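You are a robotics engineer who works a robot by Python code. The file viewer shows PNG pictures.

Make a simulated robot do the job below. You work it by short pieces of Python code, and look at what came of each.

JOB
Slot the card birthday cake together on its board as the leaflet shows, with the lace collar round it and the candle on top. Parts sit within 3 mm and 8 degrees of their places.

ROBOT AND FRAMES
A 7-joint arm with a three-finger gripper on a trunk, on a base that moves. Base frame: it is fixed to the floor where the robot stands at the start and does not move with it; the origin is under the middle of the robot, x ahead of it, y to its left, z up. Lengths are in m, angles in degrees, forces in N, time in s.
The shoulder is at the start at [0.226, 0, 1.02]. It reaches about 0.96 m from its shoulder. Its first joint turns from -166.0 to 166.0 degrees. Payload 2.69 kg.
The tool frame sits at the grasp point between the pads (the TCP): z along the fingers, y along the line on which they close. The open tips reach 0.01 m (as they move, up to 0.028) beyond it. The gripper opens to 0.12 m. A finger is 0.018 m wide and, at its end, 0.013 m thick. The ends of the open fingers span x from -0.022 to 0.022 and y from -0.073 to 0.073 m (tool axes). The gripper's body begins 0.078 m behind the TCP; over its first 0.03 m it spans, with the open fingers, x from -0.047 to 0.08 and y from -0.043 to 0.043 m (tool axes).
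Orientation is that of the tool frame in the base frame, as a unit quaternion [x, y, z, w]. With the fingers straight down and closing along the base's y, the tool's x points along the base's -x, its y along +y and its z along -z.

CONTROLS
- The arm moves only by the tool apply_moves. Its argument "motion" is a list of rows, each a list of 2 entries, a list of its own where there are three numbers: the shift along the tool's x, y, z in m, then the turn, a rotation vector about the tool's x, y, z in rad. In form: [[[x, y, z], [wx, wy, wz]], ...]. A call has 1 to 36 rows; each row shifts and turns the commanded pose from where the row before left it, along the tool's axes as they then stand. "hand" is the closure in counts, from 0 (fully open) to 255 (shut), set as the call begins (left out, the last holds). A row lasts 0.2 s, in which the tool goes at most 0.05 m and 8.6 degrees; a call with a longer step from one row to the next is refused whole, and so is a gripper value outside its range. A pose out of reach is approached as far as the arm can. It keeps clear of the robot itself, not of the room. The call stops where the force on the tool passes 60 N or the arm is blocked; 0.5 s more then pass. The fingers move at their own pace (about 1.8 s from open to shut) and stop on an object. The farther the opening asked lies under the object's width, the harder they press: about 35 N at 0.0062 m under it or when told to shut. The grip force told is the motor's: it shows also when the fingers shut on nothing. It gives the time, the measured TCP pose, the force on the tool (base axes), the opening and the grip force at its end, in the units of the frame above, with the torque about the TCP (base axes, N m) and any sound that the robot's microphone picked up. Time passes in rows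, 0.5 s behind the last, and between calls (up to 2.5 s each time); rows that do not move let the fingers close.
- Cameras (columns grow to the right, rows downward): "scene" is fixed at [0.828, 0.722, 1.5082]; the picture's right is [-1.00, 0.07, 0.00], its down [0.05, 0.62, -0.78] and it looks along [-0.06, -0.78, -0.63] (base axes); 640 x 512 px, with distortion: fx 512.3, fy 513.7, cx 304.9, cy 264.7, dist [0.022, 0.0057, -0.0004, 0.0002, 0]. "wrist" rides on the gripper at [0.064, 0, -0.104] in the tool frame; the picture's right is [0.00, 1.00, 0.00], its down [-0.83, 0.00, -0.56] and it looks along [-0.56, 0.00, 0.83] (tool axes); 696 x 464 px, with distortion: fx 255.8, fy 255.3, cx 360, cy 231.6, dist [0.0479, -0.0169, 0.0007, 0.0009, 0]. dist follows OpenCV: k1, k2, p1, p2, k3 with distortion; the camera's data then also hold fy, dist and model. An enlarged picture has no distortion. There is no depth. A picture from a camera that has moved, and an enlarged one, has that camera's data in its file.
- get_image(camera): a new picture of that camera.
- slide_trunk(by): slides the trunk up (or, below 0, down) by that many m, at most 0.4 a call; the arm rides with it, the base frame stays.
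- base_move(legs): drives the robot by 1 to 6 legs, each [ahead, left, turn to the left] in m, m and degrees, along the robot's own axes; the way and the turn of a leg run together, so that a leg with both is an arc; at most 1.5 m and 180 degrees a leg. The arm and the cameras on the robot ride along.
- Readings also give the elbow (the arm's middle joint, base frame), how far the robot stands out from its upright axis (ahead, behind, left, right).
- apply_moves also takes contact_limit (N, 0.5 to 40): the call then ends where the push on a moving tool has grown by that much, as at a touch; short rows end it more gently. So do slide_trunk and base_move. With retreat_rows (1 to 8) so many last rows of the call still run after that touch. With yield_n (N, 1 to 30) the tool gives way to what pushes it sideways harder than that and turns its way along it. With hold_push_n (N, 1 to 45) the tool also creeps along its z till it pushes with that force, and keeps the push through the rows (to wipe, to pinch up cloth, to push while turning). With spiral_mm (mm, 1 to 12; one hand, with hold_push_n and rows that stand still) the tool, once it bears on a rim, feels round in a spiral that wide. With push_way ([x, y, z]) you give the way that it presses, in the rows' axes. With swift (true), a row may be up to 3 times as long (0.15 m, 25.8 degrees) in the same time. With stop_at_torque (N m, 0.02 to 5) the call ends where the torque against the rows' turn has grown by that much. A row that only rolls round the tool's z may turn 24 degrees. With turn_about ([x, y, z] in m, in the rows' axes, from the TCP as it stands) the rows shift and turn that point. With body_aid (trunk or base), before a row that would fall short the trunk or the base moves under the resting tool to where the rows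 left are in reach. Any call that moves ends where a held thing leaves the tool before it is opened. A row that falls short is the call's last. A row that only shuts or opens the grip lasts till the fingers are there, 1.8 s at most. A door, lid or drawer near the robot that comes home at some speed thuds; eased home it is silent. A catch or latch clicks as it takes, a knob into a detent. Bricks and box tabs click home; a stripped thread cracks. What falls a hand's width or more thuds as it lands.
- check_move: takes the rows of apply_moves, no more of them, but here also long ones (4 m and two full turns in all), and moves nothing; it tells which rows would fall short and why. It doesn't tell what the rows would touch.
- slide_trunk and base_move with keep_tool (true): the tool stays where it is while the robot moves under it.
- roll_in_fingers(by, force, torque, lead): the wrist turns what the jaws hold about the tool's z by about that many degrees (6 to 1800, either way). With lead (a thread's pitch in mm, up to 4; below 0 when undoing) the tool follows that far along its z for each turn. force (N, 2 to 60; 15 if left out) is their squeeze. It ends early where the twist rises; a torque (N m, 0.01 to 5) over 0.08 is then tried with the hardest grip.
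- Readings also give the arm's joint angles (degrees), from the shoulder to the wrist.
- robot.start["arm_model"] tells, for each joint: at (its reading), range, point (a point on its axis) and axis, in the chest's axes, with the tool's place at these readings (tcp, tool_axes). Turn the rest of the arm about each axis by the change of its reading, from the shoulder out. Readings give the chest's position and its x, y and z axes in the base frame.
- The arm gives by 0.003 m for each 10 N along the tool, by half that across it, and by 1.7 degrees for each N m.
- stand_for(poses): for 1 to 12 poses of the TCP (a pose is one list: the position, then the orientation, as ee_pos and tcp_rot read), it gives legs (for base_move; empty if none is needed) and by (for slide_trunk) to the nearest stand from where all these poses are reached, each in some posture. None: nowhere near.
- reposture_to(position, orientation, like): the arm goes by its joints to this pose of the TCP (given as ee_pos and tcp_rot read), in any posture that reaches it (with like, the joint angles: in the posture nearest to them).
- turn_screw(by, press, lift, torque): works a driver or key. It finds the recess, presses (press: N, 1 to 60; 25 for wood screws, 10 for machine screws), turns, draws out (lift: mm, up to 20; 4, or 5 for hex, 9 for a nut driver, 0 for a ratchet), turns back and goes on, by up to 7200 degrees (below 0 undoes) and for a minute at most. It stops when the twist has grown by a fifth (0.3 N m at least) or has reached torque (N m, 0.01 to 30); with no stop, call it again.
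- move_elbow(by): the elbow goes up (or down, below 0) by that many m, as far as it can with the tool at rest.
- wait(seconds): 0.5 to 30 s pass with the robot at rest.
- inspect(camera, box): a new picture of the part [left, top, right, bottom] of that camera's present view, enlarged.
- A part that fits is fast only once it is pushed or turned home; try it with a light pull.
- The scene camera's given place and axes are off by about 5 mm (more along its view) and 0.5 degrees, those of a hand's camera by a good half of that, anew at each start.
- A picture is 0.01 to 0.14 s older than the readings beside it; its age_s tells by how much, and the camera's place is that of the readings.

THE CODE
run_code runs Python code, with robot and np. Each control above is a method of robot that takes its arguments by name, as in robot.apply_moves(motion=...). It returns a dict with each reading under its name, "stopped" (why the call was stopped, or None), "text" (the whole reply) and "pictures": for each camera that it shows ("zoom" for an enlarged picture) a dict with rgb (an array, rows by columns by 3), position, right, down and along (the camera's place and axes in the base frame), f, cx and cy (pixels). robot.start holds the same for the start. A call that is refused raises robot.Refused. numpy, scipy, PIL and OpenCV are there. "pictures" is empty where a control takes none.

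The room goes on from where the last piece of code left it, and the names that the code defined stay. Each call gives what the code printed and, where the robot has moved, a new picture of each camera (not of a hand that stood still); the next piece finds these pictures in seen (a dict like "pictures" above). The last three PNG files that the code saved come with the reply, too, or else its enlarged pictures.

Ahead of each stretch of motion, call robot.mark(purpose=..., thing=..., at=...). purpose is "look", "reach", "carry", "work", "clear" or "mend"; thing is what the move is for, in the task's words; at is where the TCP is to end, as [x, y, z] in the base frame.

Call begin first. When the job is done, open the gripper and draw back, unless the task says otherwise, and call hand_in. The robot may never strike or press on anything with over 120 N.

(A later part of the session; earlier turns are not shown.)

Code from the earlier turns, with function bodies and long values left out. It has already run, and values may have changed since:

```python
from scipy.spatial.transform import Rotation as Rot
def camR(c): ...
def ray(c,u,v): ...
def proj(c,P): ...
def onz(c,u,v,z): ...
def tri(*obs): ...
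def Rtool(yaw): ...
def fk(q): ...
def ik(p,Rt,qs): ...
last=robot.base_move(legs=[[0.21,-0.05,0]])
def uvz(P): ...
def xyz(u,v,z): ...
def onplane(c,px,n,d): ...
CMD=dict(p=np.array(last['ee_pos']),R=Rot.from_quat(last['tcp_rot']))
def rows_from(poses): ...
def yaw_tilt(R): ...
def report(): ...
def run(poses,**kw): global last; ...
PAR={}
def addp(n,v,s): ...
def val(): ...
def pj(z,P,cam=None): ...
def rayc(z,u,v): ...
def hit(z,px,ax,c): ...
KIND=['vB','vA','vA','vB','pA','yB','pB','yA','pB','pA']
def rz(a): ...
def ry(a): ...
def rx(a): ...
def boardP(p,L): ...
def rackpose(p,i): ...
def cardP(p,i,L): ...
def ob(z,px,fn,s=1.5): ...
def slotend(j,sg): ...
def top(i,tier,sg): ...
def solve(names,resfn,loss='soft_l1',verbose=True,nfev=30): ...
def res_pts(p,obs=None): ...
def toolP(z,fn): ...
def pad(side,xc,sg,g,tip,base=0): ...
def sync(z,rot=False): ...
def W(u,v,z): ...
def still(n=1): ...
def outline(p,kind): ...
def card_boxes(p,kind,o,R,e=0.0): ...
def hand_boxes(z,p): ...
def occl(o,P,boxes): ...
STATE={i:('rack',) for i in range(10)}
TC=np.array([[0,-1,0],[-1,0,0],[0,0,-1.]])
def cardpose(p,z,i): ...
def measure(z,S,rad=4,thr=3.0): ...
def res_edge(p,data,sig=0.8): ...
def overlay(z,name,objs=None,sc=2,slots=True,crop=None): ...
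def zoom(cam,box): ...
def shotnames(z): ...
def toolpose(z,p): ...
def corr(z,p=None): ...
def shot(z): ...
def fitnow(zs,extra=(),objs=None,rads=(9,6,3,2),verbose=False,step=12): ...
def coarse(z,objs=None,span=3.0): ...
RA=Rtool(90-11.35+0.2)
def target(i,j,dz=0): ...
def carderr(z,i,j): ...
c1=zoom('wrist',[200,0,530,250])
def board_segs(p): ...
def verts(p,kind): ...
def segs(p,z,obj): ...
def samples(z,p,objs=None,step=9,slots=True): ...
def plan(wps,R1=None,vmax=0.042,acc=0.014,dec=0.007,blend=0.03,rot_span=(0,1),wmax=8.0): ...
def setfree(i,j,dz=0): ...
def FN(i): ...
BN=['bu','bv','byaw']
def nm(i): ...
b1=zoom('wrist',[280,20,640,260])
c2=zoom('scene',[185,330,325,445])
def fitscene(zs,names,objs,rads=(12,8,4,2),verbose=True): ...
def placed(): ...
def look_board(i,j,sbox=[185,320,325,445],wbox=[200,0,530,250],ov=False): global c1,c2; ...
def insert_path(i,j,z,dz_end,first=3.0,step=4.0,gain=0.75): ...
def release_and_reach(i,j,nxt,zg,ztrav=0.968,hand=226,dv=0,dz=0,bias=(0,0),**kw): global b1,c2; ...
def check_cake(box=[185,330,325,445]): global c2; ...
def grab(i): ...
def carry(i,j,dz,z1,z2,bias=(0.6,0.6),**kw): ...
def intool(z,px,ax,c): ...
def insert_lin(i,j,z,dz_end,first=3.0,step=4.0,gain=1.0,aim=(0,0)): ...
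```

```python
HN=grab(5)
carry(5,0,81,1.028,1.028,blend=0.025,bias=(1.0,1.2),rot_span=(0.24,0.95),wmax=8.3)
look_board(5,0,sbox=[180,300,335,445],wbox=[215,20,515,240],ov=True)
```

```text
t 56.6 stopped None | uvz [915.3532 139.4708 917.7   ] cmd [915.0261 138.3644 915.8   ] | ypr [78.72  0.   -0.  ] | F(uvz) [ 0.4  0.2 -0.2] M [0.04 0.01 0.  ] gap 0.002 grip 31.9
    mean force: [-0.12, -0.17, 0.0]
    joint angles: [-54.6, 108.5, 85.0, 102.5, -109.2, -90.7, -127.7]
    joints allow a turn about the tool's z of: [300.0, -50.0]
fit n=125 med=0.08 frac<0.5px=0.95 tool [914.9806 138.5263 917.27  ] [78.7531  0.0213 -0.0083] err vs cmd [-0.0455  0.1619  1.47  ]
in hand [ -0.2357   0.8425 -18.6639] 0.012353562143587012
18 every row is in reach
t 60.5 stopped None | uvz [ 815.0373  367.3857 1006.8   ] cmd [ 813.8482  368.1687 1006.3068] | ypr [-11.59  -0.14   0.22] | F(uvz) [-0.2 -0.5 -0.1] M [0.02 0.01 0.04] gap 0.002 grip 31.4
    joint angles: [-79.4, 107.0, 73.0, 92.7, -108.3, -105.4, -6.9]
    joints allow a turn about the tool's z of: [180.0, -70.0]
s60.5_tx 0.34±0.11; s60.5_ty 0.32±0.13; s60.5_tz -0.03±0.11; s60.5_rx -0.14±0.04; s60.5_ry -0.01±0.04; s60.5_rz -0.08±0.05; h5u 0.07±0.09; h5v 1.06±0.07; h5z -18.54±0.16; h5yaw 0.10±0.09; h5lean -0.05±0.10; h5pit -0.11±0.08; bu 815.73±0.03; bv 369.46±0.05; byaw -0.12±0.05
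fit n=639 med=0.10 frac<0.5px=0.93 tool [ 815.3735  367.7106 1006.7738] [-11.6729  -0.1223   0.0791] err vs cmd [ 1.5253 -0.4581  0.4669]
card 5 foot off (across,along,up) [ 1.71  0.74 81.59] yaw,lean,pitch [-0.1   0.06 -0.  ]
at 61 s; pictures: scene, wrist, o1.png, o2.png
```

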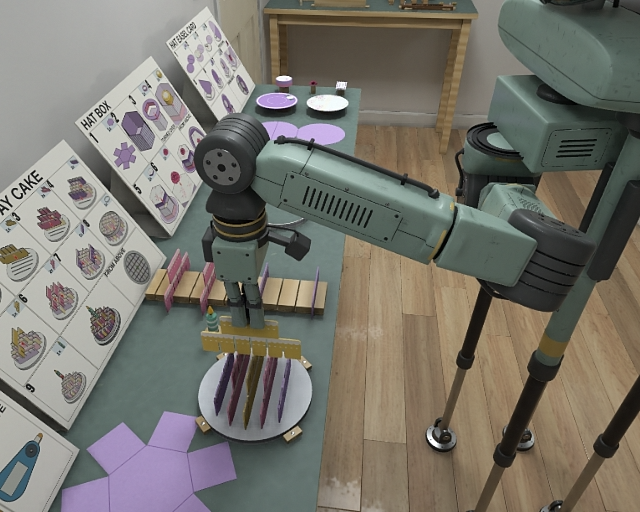

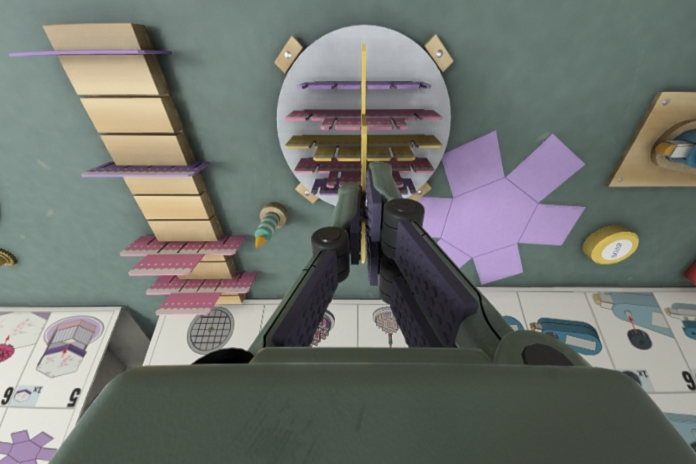

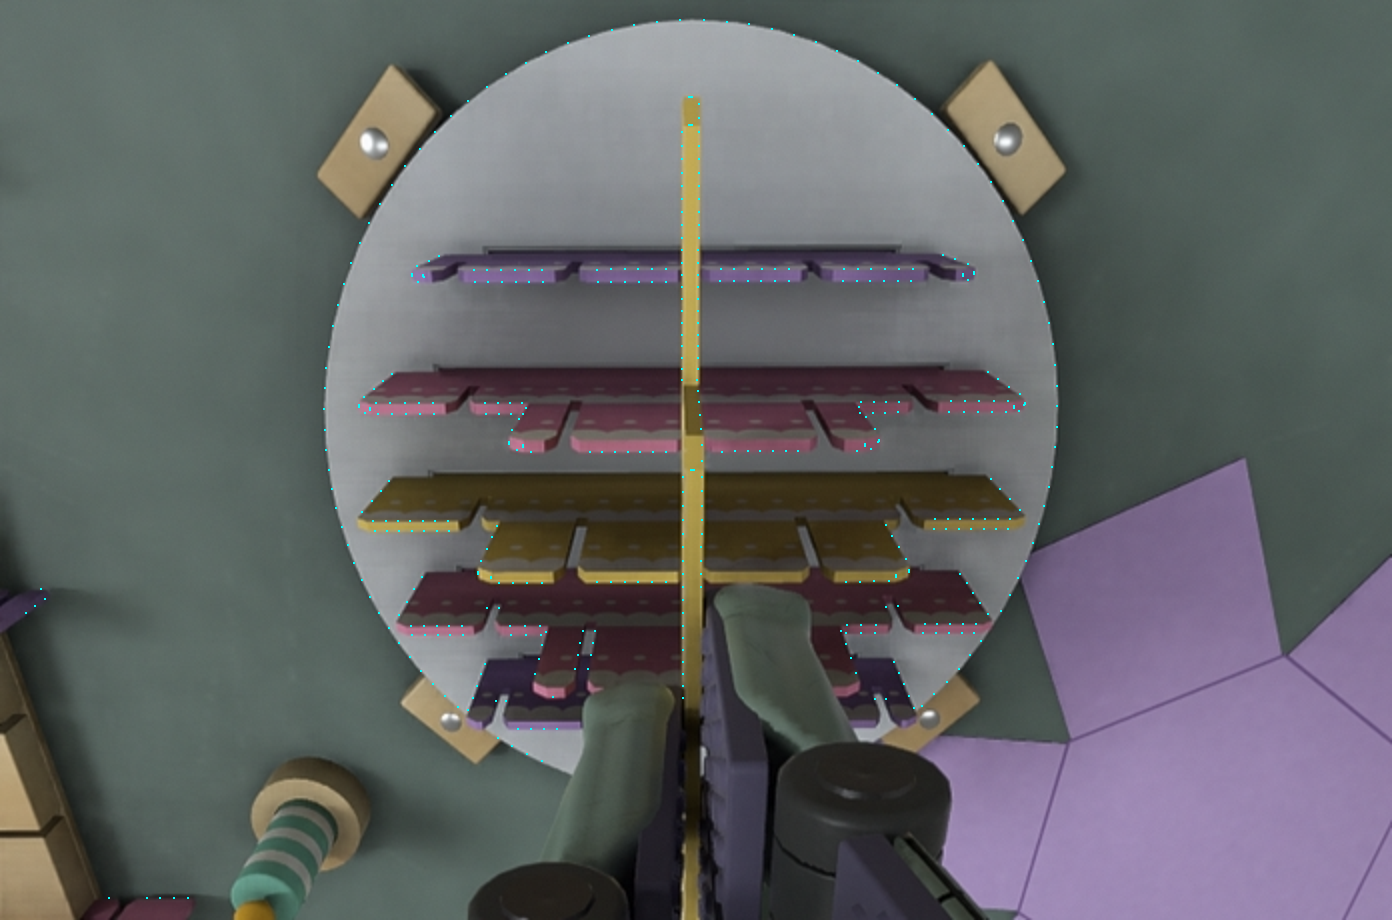

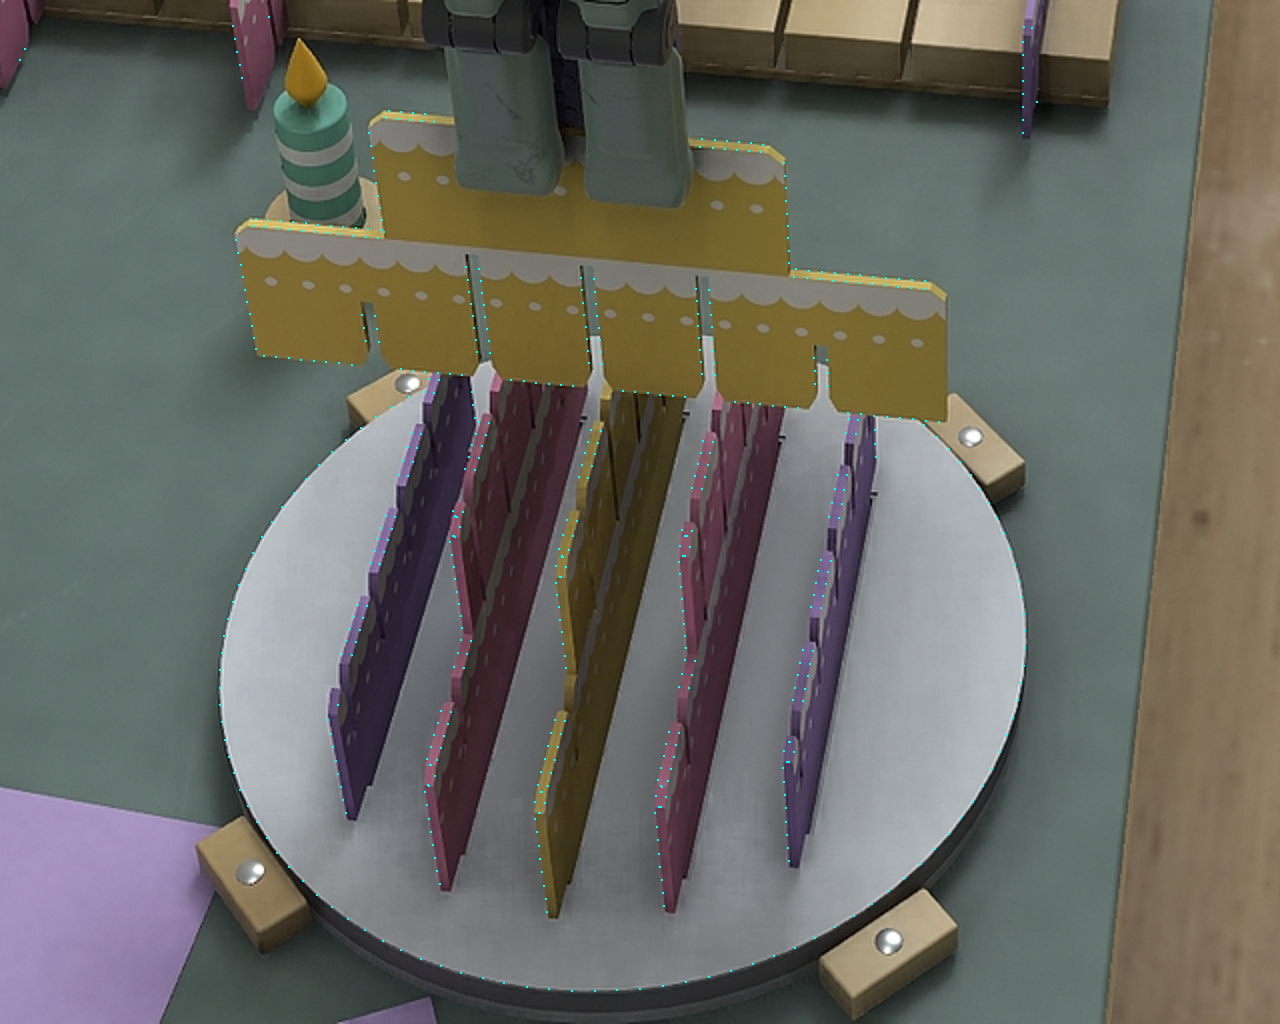

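```python
AIM=(0.07,0.32)
robot.mark(purpose='work',thing=nm(5),at=list(target(5,0,8.5)[0]))
run(insert_lin(5,0,c1,43,first=3.5,step=5,gain=0.8,aim=AIM),contact_limit=5)
look_board(5,0,sbox=[180,320,335,445],wbox=[205,10,525,250])
```

```text
card 5 foot off (across,along,up) [ 1.71  0.74 81.59] yaw,lean,pitch [-0.1   0.06 -0.  ]
t 62.7 stopped None | uvz [815.5068 369.1118 970.5   ] cmd [813.517  369.4833 968.1823] | ypr [-11.59  -0.08  -0.35] | F(uvz) [-1.  -0.1 -0.2] M [-0.02 -0.01 -0.01] gap 0.002 grip 31.6
    joint angles: [-80.3, 104.1, 75.5, 95.5, -106.1, -102.5, -7.5]
    joints allow a turn about the tool's z of: [180.0, -100.0]
s62.7_tx -0.14±0.09; s62.7_ty 0.44±0.10; s62.7_tz -1.02±0.09; s62.7_rx -0.07±0.04; s62.7_ry -0.07±0.05; s62.7_rz -0.07±0.05; h5u -0.19±0.09; h5v 1.05±0.07; h5z -18.44±0.15; h5yaw 0.25±0.08; h5lean -0.09±0.09; h5pit -0.06±0.08; bu 815.70±0.03; bv 369.37±0.04; byaw -0.16±0.04
fit n=642 med=0.16 frac<0.5px=0.82 tool [815.3664 369.5557 969.483 ] [-11.6612  -0.1346  -0.4325] err vs cmd [1.8493 0.0724 1.3007]
card 5 foot off (across,along,up) [ 0.39  1.   44.4 ] yaw,lean,pitch [ 0.1  -0.48  0.16]
at 63 s; pictures: scene, wrist, 143_zoom.png, 144_zoom.png
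```

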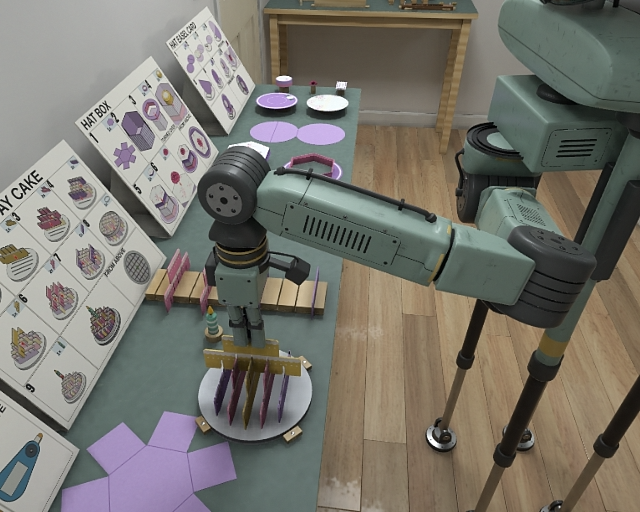

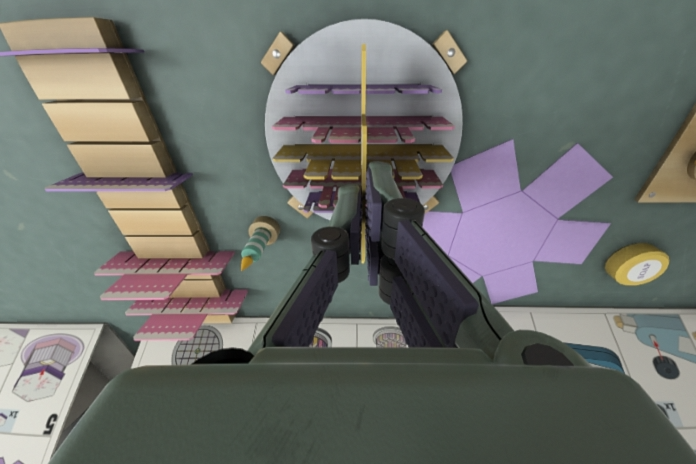

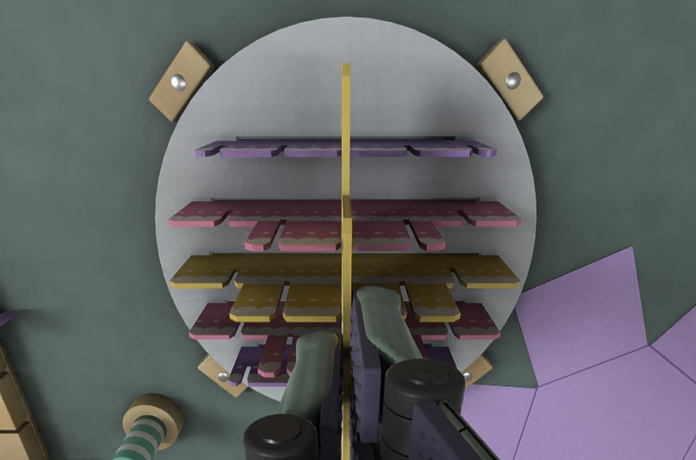

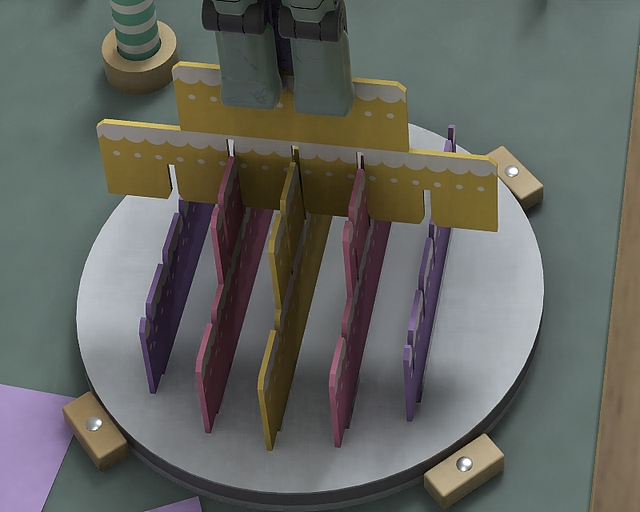

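```python
run(insert_lin(5,0,c1,8.0,first=4,step=5,gain=0.9,aim=AIM),contact_limit=5)
look_board(5,0,sbox=[180,320,335,445],wbox=[205,10,525,250])
```

```text
card 5 foot off (across,along,up) [ 0.39  1.   44.4 ] yaw,lean,pitch [ 0.1  -0.48  0.16]
t 64.7 stopped None | uvz [814.5249 370.9546 934.5   ] cmd [812.904  369.7738 933.0847] | ypr [-11.59  -0.08  -0.35] | F(uvz) [-0.3 -0.2  0.5] M [0.01 0.02 0.02] gap 0.002 grip 31.5
    joint angles: [-80.9, 101.0, 77.6, 98.0, -103.1, -100.4, -8.1]
    joints allow a turn about the tool's z of: [180.0, -130.0]
s64.7_tx 0.39±0.07; s64.7_ty -1.39±0.07; s64.7_tz 0.09±0.08; s64.7_rx 0.38±0.04; s64.7_ry 0.02±0.04; s64.7_rz 0.00±0.05; h5u -0.23±0.09; h5v 1.06±0.09; h5z -19.21±0.15; h5yaw 0.12±0.09; h5lean -0.33±0.10; h5pit -0.00±0.10; bu 815.66±0.03; bv 369.65±0.05; byaw -0.16±0.04
fit n=674 med=0.29 frac<0.5px=0.80 tool [814.9103 369.5679 934.5857] [-11.5922  -0.1312   0.0273] err vs cmd [ 2.0063 -0.2059  1.501 ]
card 5 foot off (across,along,up) [0.19 0.52 8.74] yaw,lean,pitch [ 0.04 -0.27  0.12]
at 65 s; pictures: scene, wrist, 147_zoom.png, 148_zoom.png
```

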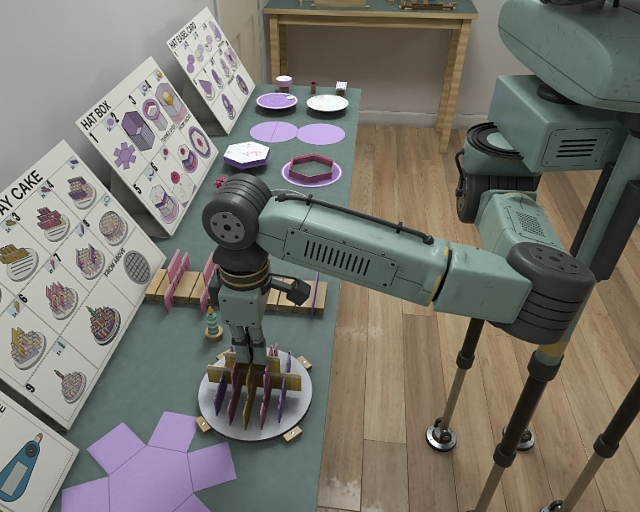

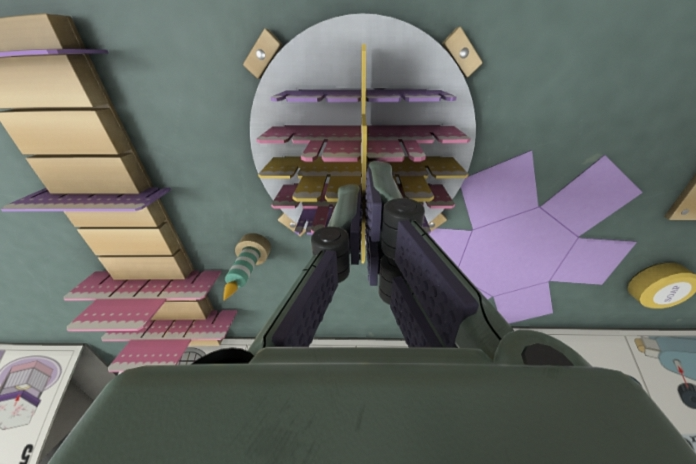

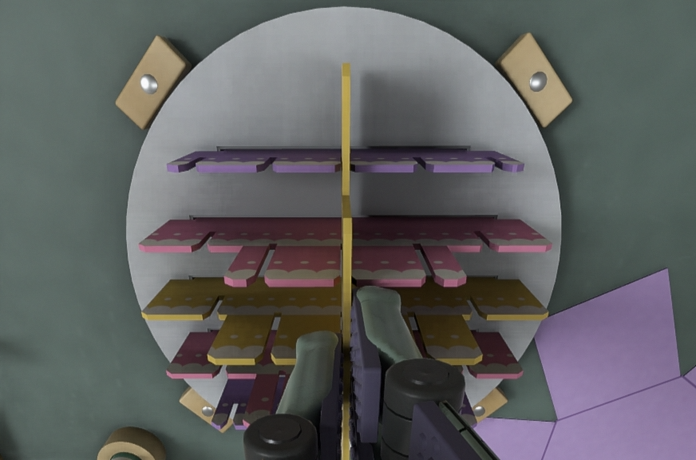

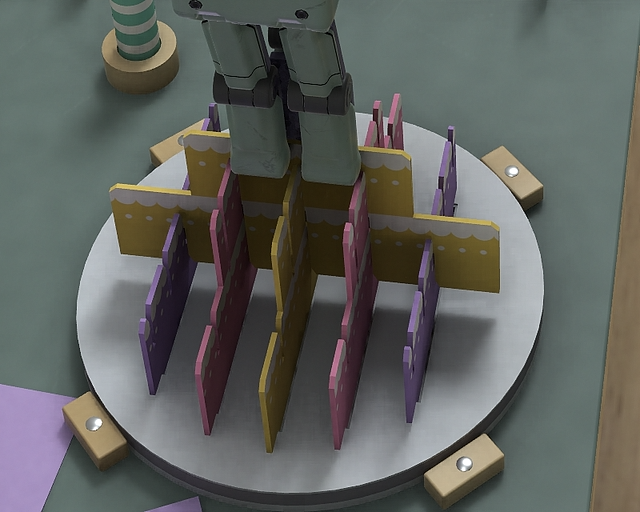

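```python
def let_go(i,j,hand=226,sbox=[180,320,335,445],wbox=[205,10,525,250]):
    global c1,c2
    robot.mark(purpose='clear',thing=nm(i),at=list(CMD['p']))
    run(still(1),hand=hand);setfree(i,j,0)
    PAR['f%dz'%i][2]=3;PAR['f%dpit'%i][2]=2
    c1=zoom('wrist',wbox);c2=zoom('scene',sbox);objs=['board']+placed()
    coarse(c1,[o for o in objs if o!=i]);fitnow([c1,c2],BN+sum([FN(m) for m in placed()],[]),objs=objs,rads=(7,4,2))
    p=val();print('board',[float(round(p[n],2)) for n in BN])
    for m in placed(): print(m,KIND[m],[float(round(p[n],2)) for n in FN(m)])
    overlay(c2,'o2')
let_go(5,0)
```

```text
t 65.5 stopped None | uvz [814.5249 370.9546 934.5   ] cmd [812.904  369.7738 933.0847] | ypr [-11.59  -0.08  -0.35] | F(uvz) [-0.3  0.9  0.2] M [-0.03  0.04  0.01] gap 0.0139 grip 0.0
    mean force: [0.16, -0.15, 0.13]
    joint angles: [-80.9, 101.0, 77.5, 98.0, -103.1, -100.4, -8.1]
    joints allow a turn about the tool's z of: [180.0, -130.0]
fit n=686 med=0.09 frac<0.5px=0.99 tool [814.8688 370.2757 934.6263] [-11.6168  -0.0823  -0.3369] err vs cmd [1.9647 0.5019 1.5416]
board [815.67, 369.42, -0.12]
1 vA [-47.72, 0.44, -0.09, -0.05, 0.1, -0.0]
2 vA [48.3, 0.43, 0.02, -0.11, 0.03, -0.04]
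4 pA [-23.68, 0.49, -0.11, -0.0, 0.05, 0.05]
5 yB [-0.32, 0.26, 0.01, 0.16, 0.04, -0.04]
7 yA [0.31, 0.45, 0.0, -0.02, 0.02, -0.03]
9 pA [24.31, 0.41, -0.06, 0.03, -0.02, -0.01]
at 66 s; pictures: scene, wrist, o2.png
```

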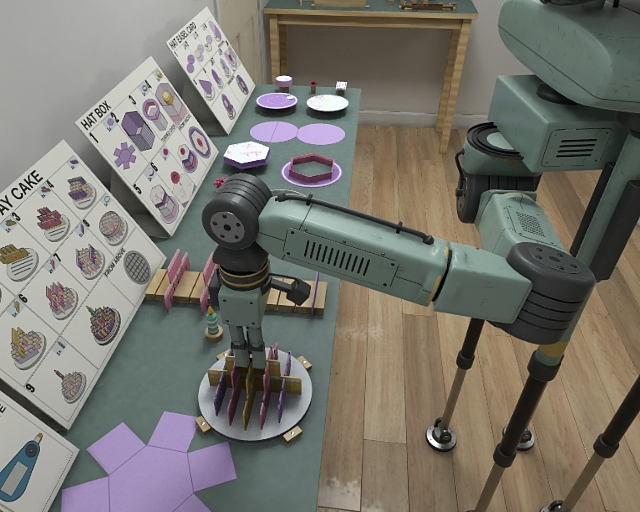

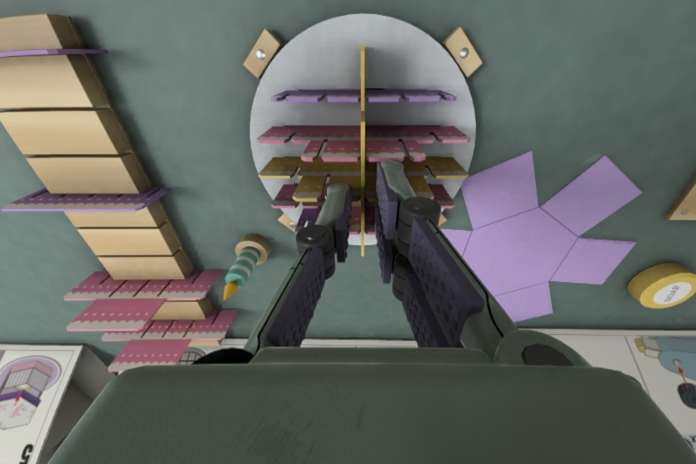

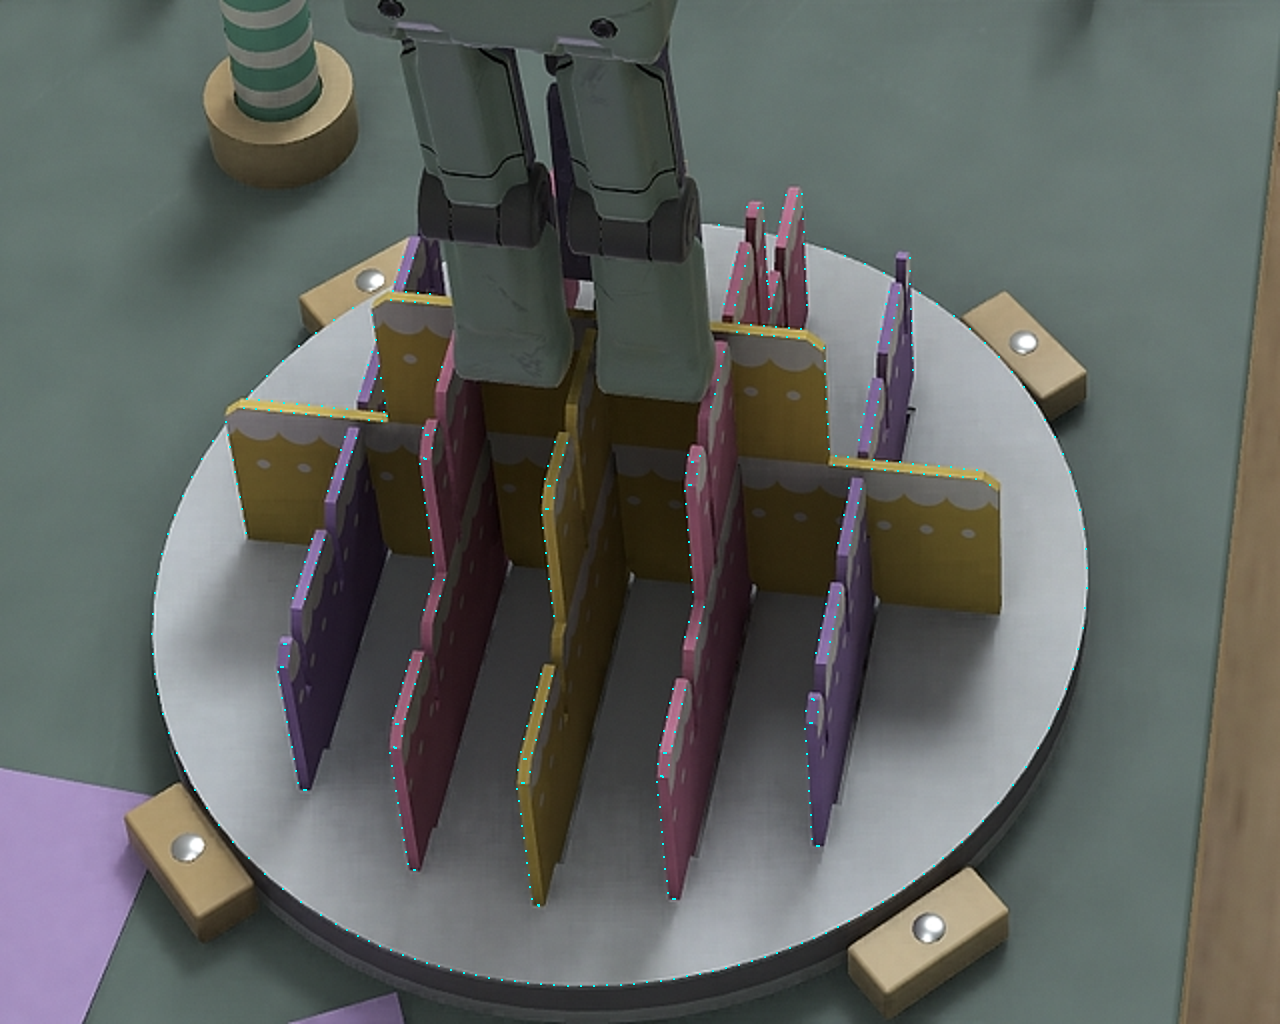

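```python
def reach(nxt,zg,ztrav=0.965,dv=0,bias=(0,0),hand=226,rot_span=(0.05,0.86),**kw):
    global b1
    c=CMD['p'].copy();p=val();g=W(p['k%du'%nxt]-bias[0],p['k%dv'%nxt]+dv-bias[1],zg)
    robot.mark(purpose='reach',thing=nm(nxt),at=list(g))
    ps=plan([[c[0],c[1],ztrav],[g[0],g[1],ztrav],g],RA,blend=0.025,rot_span=rot_span,wmax=8.3,**kw)
    t=robot.check_move(motion=rows_from(ps))['text'];print(len(ps),t);assert 'every row is in reach' in t
    run(ps,hand=hand)
    b1=zoom('wrist',[190,20,550,260]);coarse(b1);fitnow([b1]);print('card at',p['k%du'%nxt],p['k%dv'%nxt])
def grab(i):
    k='h%d'%i
    run(still(1),hand=255)
    assert 0.001<last['finger_gap']<0.003
    zl=zoom('wrist',[110,20,610,353]);others=[m for m in range(10) if STATE[m][0]=='rack']
    if len(others)<3: others=others+['board']+placed()
    coarse(zl,others);fitnow([zl],objs=others)
    p=val();e,R=toolpose(zl,p);o,Rc=cardpose(p,zl,i);Ht=p['H1'] if KIND[i][0]=='v' else p['H2']
    t=(R@TC).T@(o+Rc@np.array([0,0,Ht])-e);pit=Rot.from_matrix((R@TC).T@Rc).as_euler('ZYX',degrees=True)[2];print('in hand',t,pit)
    addp(k+'u',-0.05,0.3);addp(k+'v',t[1],0.5);addp(k+'z',t[2],0.5);addp(k+'yaw',-0.05,0.5);addp(k+'lean',0.0,0.7);addp(k+'pit',pit,0.5)
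    STATE[i]=('hand',k);return [k+a for a in ('u','v','z','yaw','lean','pit')]
reach(8,915.8,bias=(-0.2,0))
```

```text
17 every row is in reach
t 69.3 stopped None | uvz [1018.4707  139.9743  917.2   ] cmd [1016.9629  139.3458  915.8   ] | ypr [78.97  0.   -0.  ] | F(uvz) [-0.4  0.3  0.4] M [ 0.02  0.01 -0.01] gap 0.0139 grip 0.0
    joint angles: [-39.2, 107.8, 91.8, 78.2, -107.8, -92.1, -118.0]
    joints allow a turn about the tool's z of: [290.0, -60.0]
fit n=123 med=0.11 frac<0.5px=0.93 tool [1017.1481  139.23    916.6015] [78.7801  0.0569  0.0862] err vs cmd [ 0.1852 -0.1159  0.8015]
card at 1016.7629390720507 139.34582258690253
at 69 s; pictures: scene, wrist, 156_zoom.png
```

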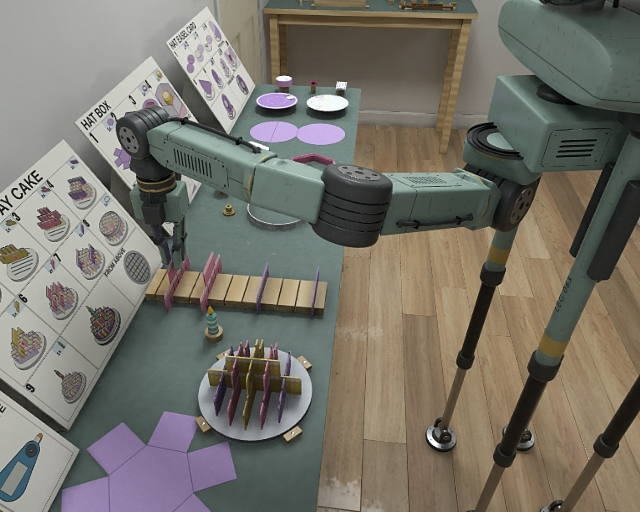

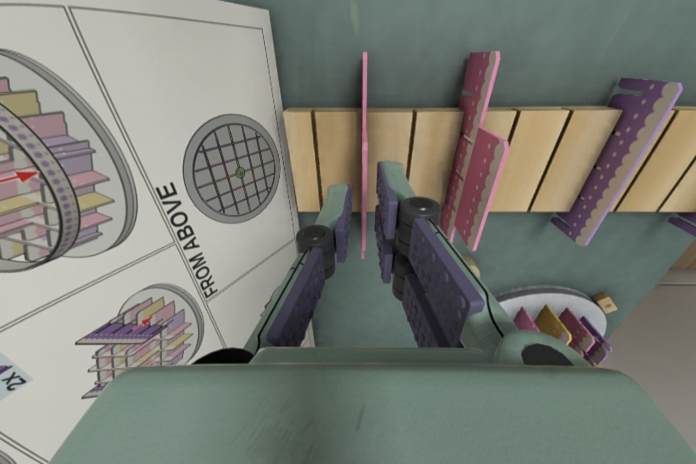

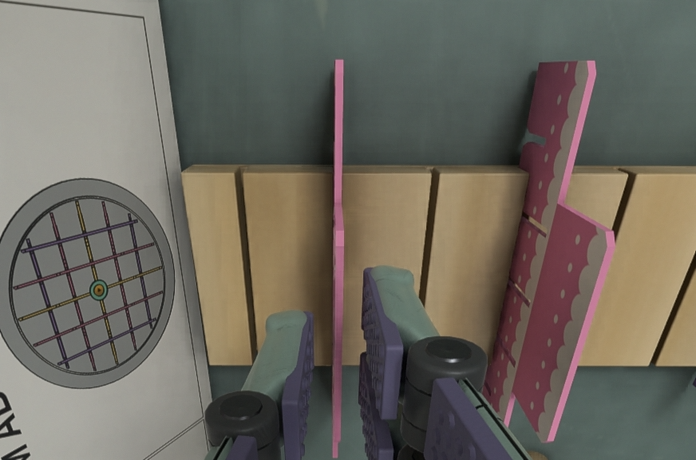

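```python
HN=grab(8);AIM=(-0.44,0.31)
carry(8,1,81,1.028,1.028,blend=0.025,bias=(1.5,-0.4),rot_span=(0.24,0.95),wmax=8.3)
look_board(8,1,sbox=[180,295,335,445],wbox=[215,20,515,240])
```

```text
t 70.3 stopped None | uvz [1018.4707  139.9743  917.2   ] cmd [1016.9629  139.3458  915.8   ] | ypr [78.97  0.   -0.  ] | F(uvz) [-0.6  0.3 -0.6] M [-0.01  0.02  0.02] gap 0.0021 grip 31.5
    mean force: [0.04, 0.12, -0.02]
    joint angles: [-39.2, 107.8, 91.8, 78.2, -107.8, -92.0, -118.0]
    joints allow a turn about the tool's z of: [290.0, -60.0]
fit n=77 med=0.15 frac<0.5px=0.88 tool [1017.0926  139.291   916.6603] [78.8074  0.0791  0.0561] err vs cmd [ 0.1296 -0.0548  0.8603]
in hand [ -0.3149   0.0432 -18.0549] -0.03943879364045229
19 every row is in reach
t 74.5 stopped None | uvz [ 816.1104  347.3041 1006.8   ] cmd [ 814.0639  345.7558 1005.6976] | ypr [-11.25   0.24  -0.09] | F(uvz) [0.5 0.1 0.8] M [-0.02 -0.04  0.  ] gap 0.0021 grip 31.1
    joint angles: [-79.4, 108.5, 73.5, 95.3, -110.7, -104.0, -10.0]
    joints allow a turn about the tool's z of: [180.0, -50.0]
s74.5_tx -0.48±0.11; s74.5_ty -0.92±0.12; s74.5_tz -0.55±0.11; s74.5_rx -0.01±0.04; s74.5_ry -0.04±0.04; s74.5_rz -0.01±0.05; h8u 0.03±0.09; h8v 0.11±0.08; h8z -18.12±0.18; h8yaw -0.16±0.10; h8lean 0.30±0.12; h8pit -0.07±0.09; bu 815.70±0.03; bv 369.40±0.04; byaw -0.11±0.04
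fit n=710 med=0.07 frac<0.5px=0.95 tool [ 815.6283  346.3847 1006.2526] [-11.2615   0.2007  -0.1145] err vs cmd [1.5643 0.6289 0.555 ]
card 8 foot off (across,along,up) [-1.12 -0.29 81.49] yaw,lean,pitch [ 0.03  0.15 -0.25]
at 75 s; pictures: scene, wrist, 159_zoom.png, 162_zoom.png, 163_zoom.png
```

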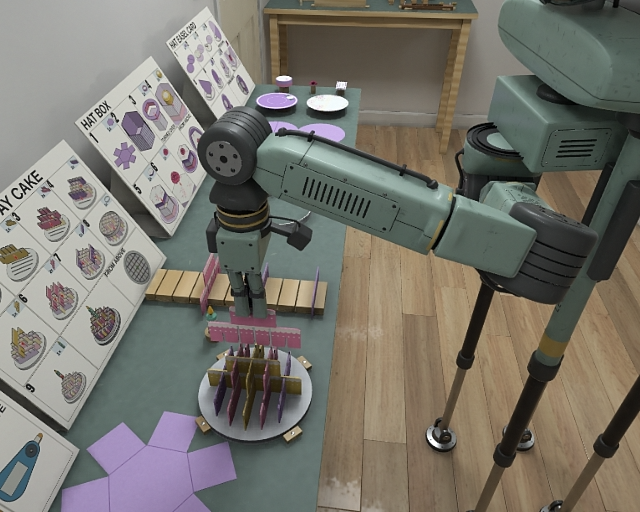

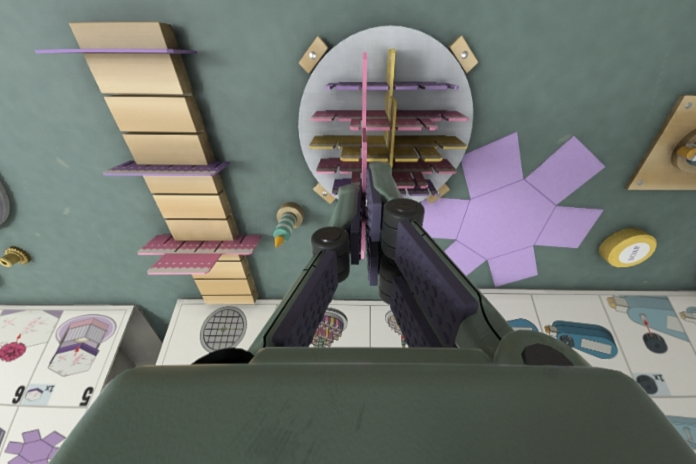

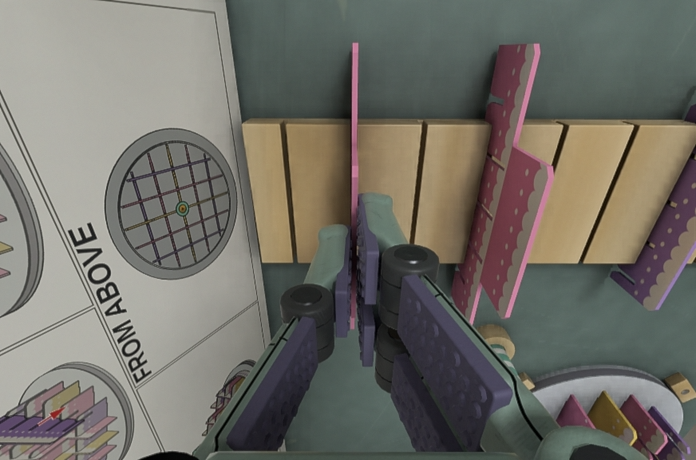

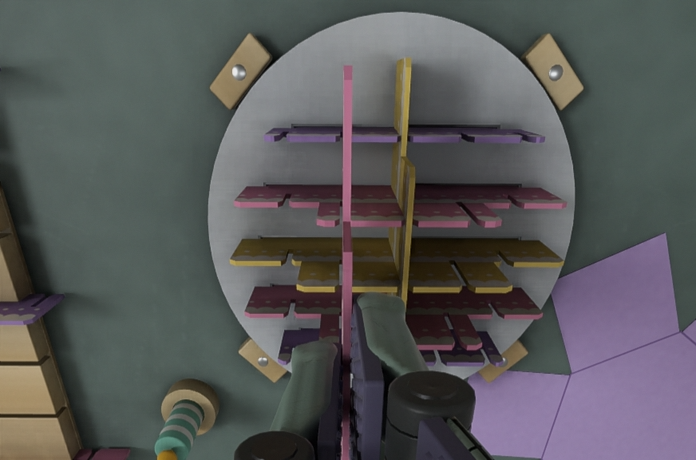

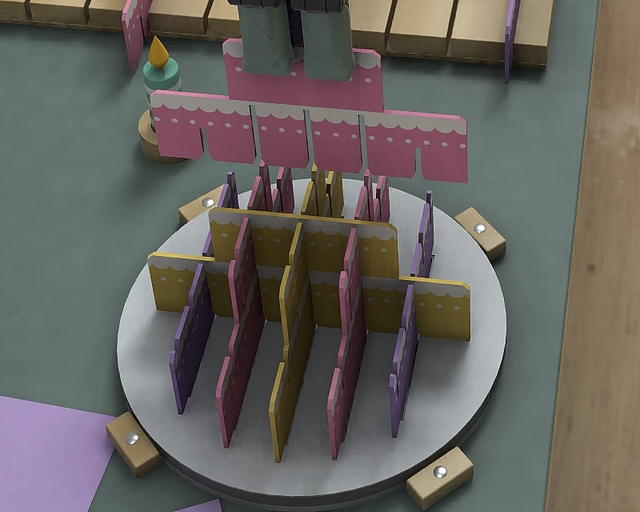

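```python
def dz_for(i,j,ztcp): return ztcp-target(i,j,0)[0][2]*1000
robot.mark(purpose='work',thing=nm(8),at=list(target(8,1,8.5)[0]))
run(insert_lin(8,1,c1,dz_for(8,1,933.2),first=4,step=5,gain=1.0,aim=(-0.44,0.05)),contact_limit=5)
look_board(8,1,sbox=[180,310,335,445],wbox=[225,10,545,250])
```

```text
card 8 foot off (across,along,up) [-1.12 -0.29 81.49] yaw,lean,pitch [ 0.03  0.15 -0.25]
t 77.9 stopped None | uvz [815.228 347.127 935.2  ] cmd [814.4076 345.0763 933.2   ] | ypr [-11.25   0.11   0.01] | F(uvz) [-0.1 -0.   0.4] M [0.01 0.   0.  ] gap 0.0021 grip 31.9
    joint angles: [-80.8, 102.9, 78.3, 101.3, -105.3, -98.7, -11.9]
    joints allow a turn about the tool's z of: [180.0, -110.0]
s77.9_tx 1.67±0.08; s77.9_ty -1.00±0.06; s77.9_tz -0.17±0.08; s77.9_rx -0.18±0.03; s77.9_ry 0.96±0.04; s77.9_rz 0.21±0.05; h8u -0.04±0.10; h8v -0.48±0.16; h8z -18.62±0.18; h8yaw -0.51±0.13; h8lean -0.20±0.20; h8pit 0.66±0.19; bu 815.42±0.05; bv 369.39±0.03; byaw -0.11±0.05
fit n=683 med=0.36 frac<0.5px=0.65 tool [816.8944 346.1271 935.0254] [-11.0413   1.09     0.0223] err vs cmd [2.4867 1.0508 1.8254]
card 8 foot off (across,along,up) [-0.21  0.14  9.78] yaw,lean,pitch [-0.08 -0.39 -0.41]
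at 78 s; pictures: scene, wrist, 166_zoom.png, 167_zoom.png
```

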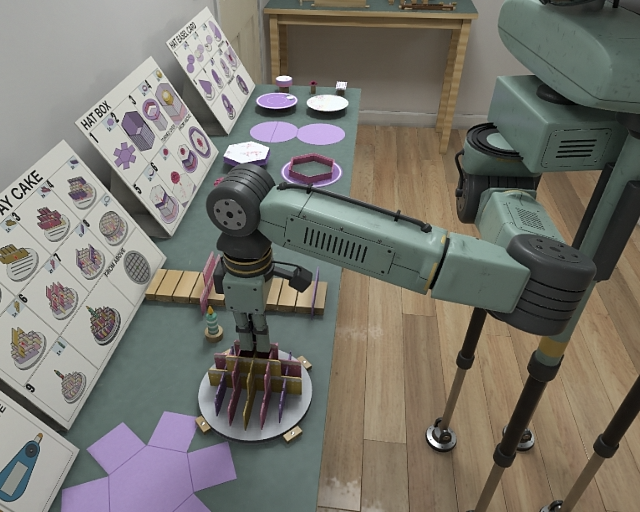

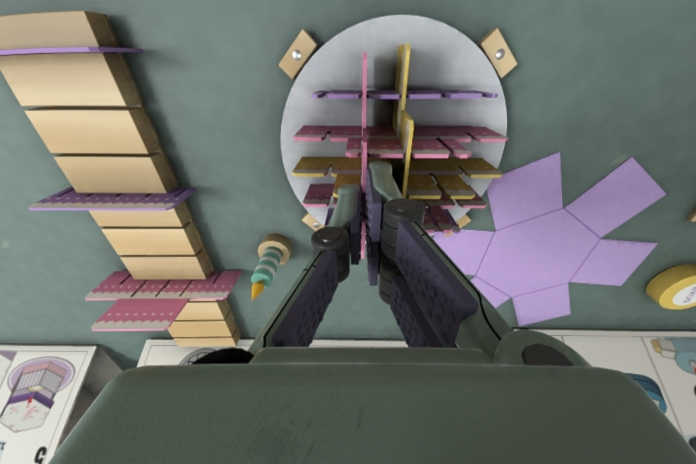

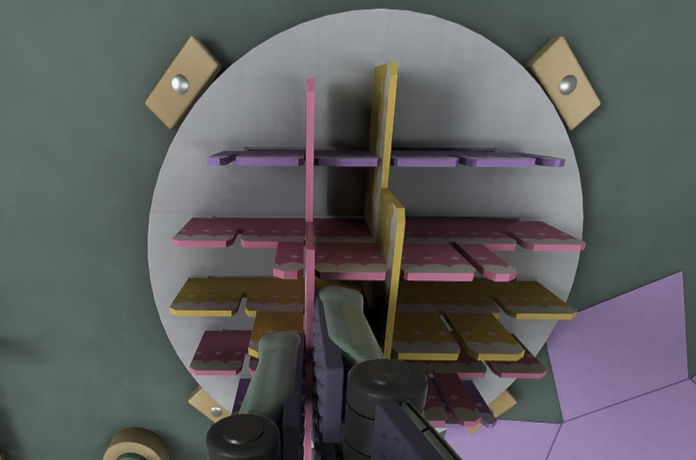

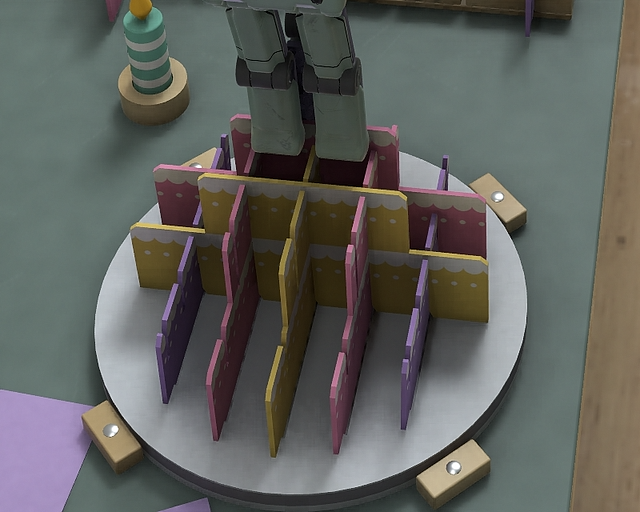

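```python
let_go(8,1,wbox=[225,10,545,250])
```

```text
t 78.7 stopped None | uvz [815.1299 347.1073 935.    ] cmd [814.4076 345.0763 933.2   ] | ypr [-11.25   0.24  -0.09] | F(uvz) [-0.1 -0.4  0. ] M [ 0.02  0.   -0.02] gap 0.0141 grip 0.0
    mean force: [0.3, -0.21, 0.03]
    joint angles: [-80.8, 102.9, 78.3, 101.3, -105.3, -98.7, -11.9]
    joints allow a turn about the tool's z of: [180.0, -110.0]
fit n=736 med=0.08 frac<0.5px=0.96 tool [814.7638 346.1555 934.5951] [-11.2777   0.1489  -0.1368] err vs cmd [0.3562 1.0793 1.3951]
board [815.65, 369.43, -0.31]
1 vA [-48.3, 0.38, 0.05, 0.07, 0.99, 0.2]
2 vA [48.12, 0.41, -0.13, -0.05, -1.8, -0.03]
4 pA [-24.12, 0.41, -0.13, -0.18, -1.06, 0.07]
5 yB [-0.18, -0.42, 0.01, 0.22, 0.03, -0.03]
7 yA [-0.04, 0.45, -0.03, -0.15, -0.62, -0.02]
8 pB [23.47, -0.48, 0.04, 0.25, 0.03, 0.04]
9 pA [23.86, 0.56, 0.17, -0.13, -1.05, -0.04]
at 79 s; pictures: scene, wrist, o2.png
```

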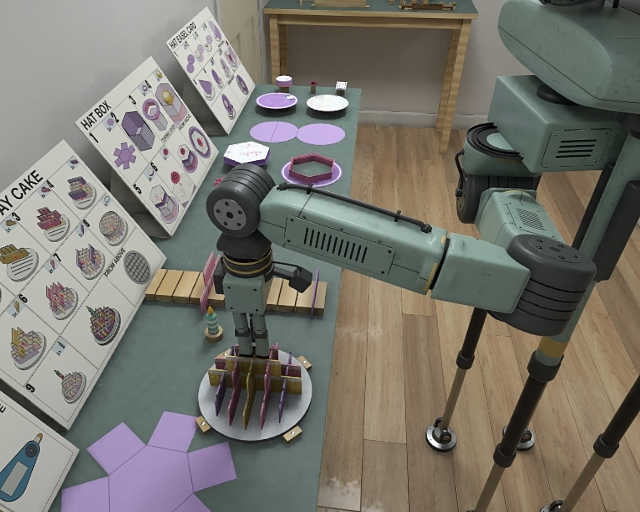

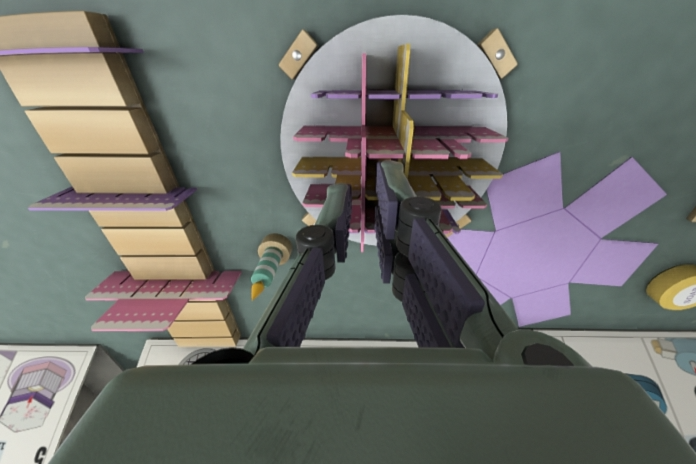

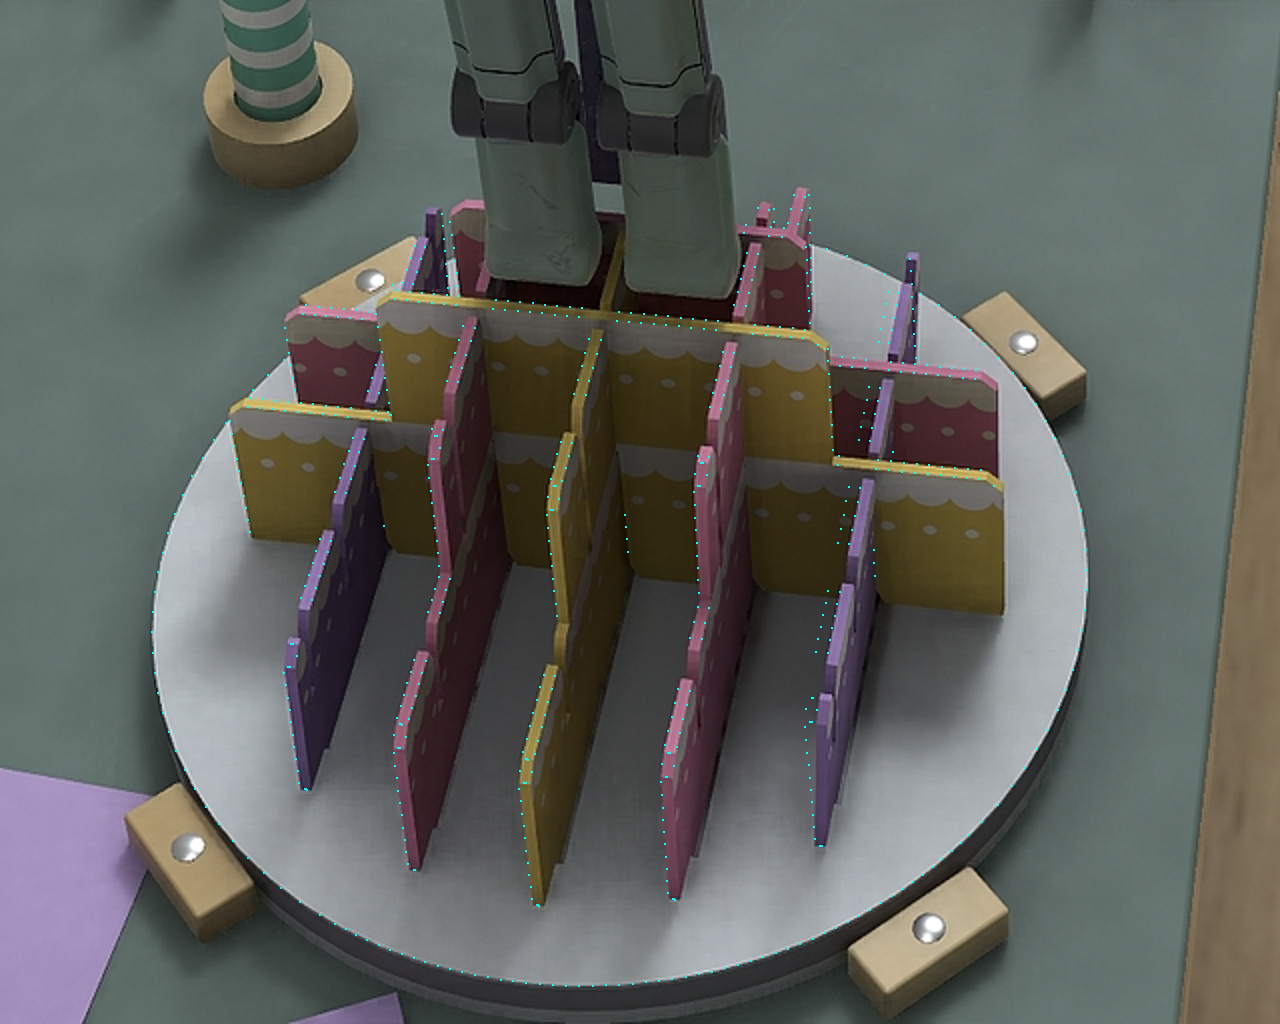

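```python
PAR['f1lean'][0]=-1.8;PAR['f1u'][0]=-48
reach(6,915.6,bias=(0.1,0.1));check_cake();overlay(c2,'o2')
```

```text
17 every row is in reach
t 82.7 stopped None | uvz [948.0449 140.7292 917.8   ] cmd [948.6129 139.2936 915.6   ] | ypr [78.8  -0.16 -0.02] | F(uvz) [-0.2 -0.4  0. ] M [ 0.02  0.01 -0.03] gap 0.0141 grip 0.0
    joint angles: [-49.9, 106.5, 85.5, 95.3, -106.9, -92.8, -125.5]
    joints allow a turn about the tool's z of: [300.0, -50.0]
fit n=102 med=0.06 frac<0.5px=0.99 tool [948.1913 139.654  917.5658] [78.808  -0.0815  0.0318] err vs cmd [-0.4216  0.3604  1.9658]
card at 948.7128636721563 139.39359684354912
fit n=562 med=0.06 frac<0.5px=0.98
board [np.float64(815.66), np.float64(369.42), np.float64(-0.27)]
1 vA [-48.07, 0.23, -0.08, 0.07, -2.37, -0.02]
2 vA [48.07, 0.52, -0.15, -0.07, -1.72, 0.06]
4 pA [-24.04, 0.31, -0.07, -0.2, -1.13, -0.01]
5 yB [-0.27, -0.43, 0.13, 0.22, 0.01, 0.03]
7 yA [-0.01, 0.4, -0.08, -0.19, -0.61, -0.04]
8 pB [23.85, -0.41, -0.47, 0.29, 0.05, 0.1]
9 pA [23.92, 0.4, -0.13, -0.15, -1.04, -0.02]
at 83 s; pictures: scene, wrist, o2.png
```

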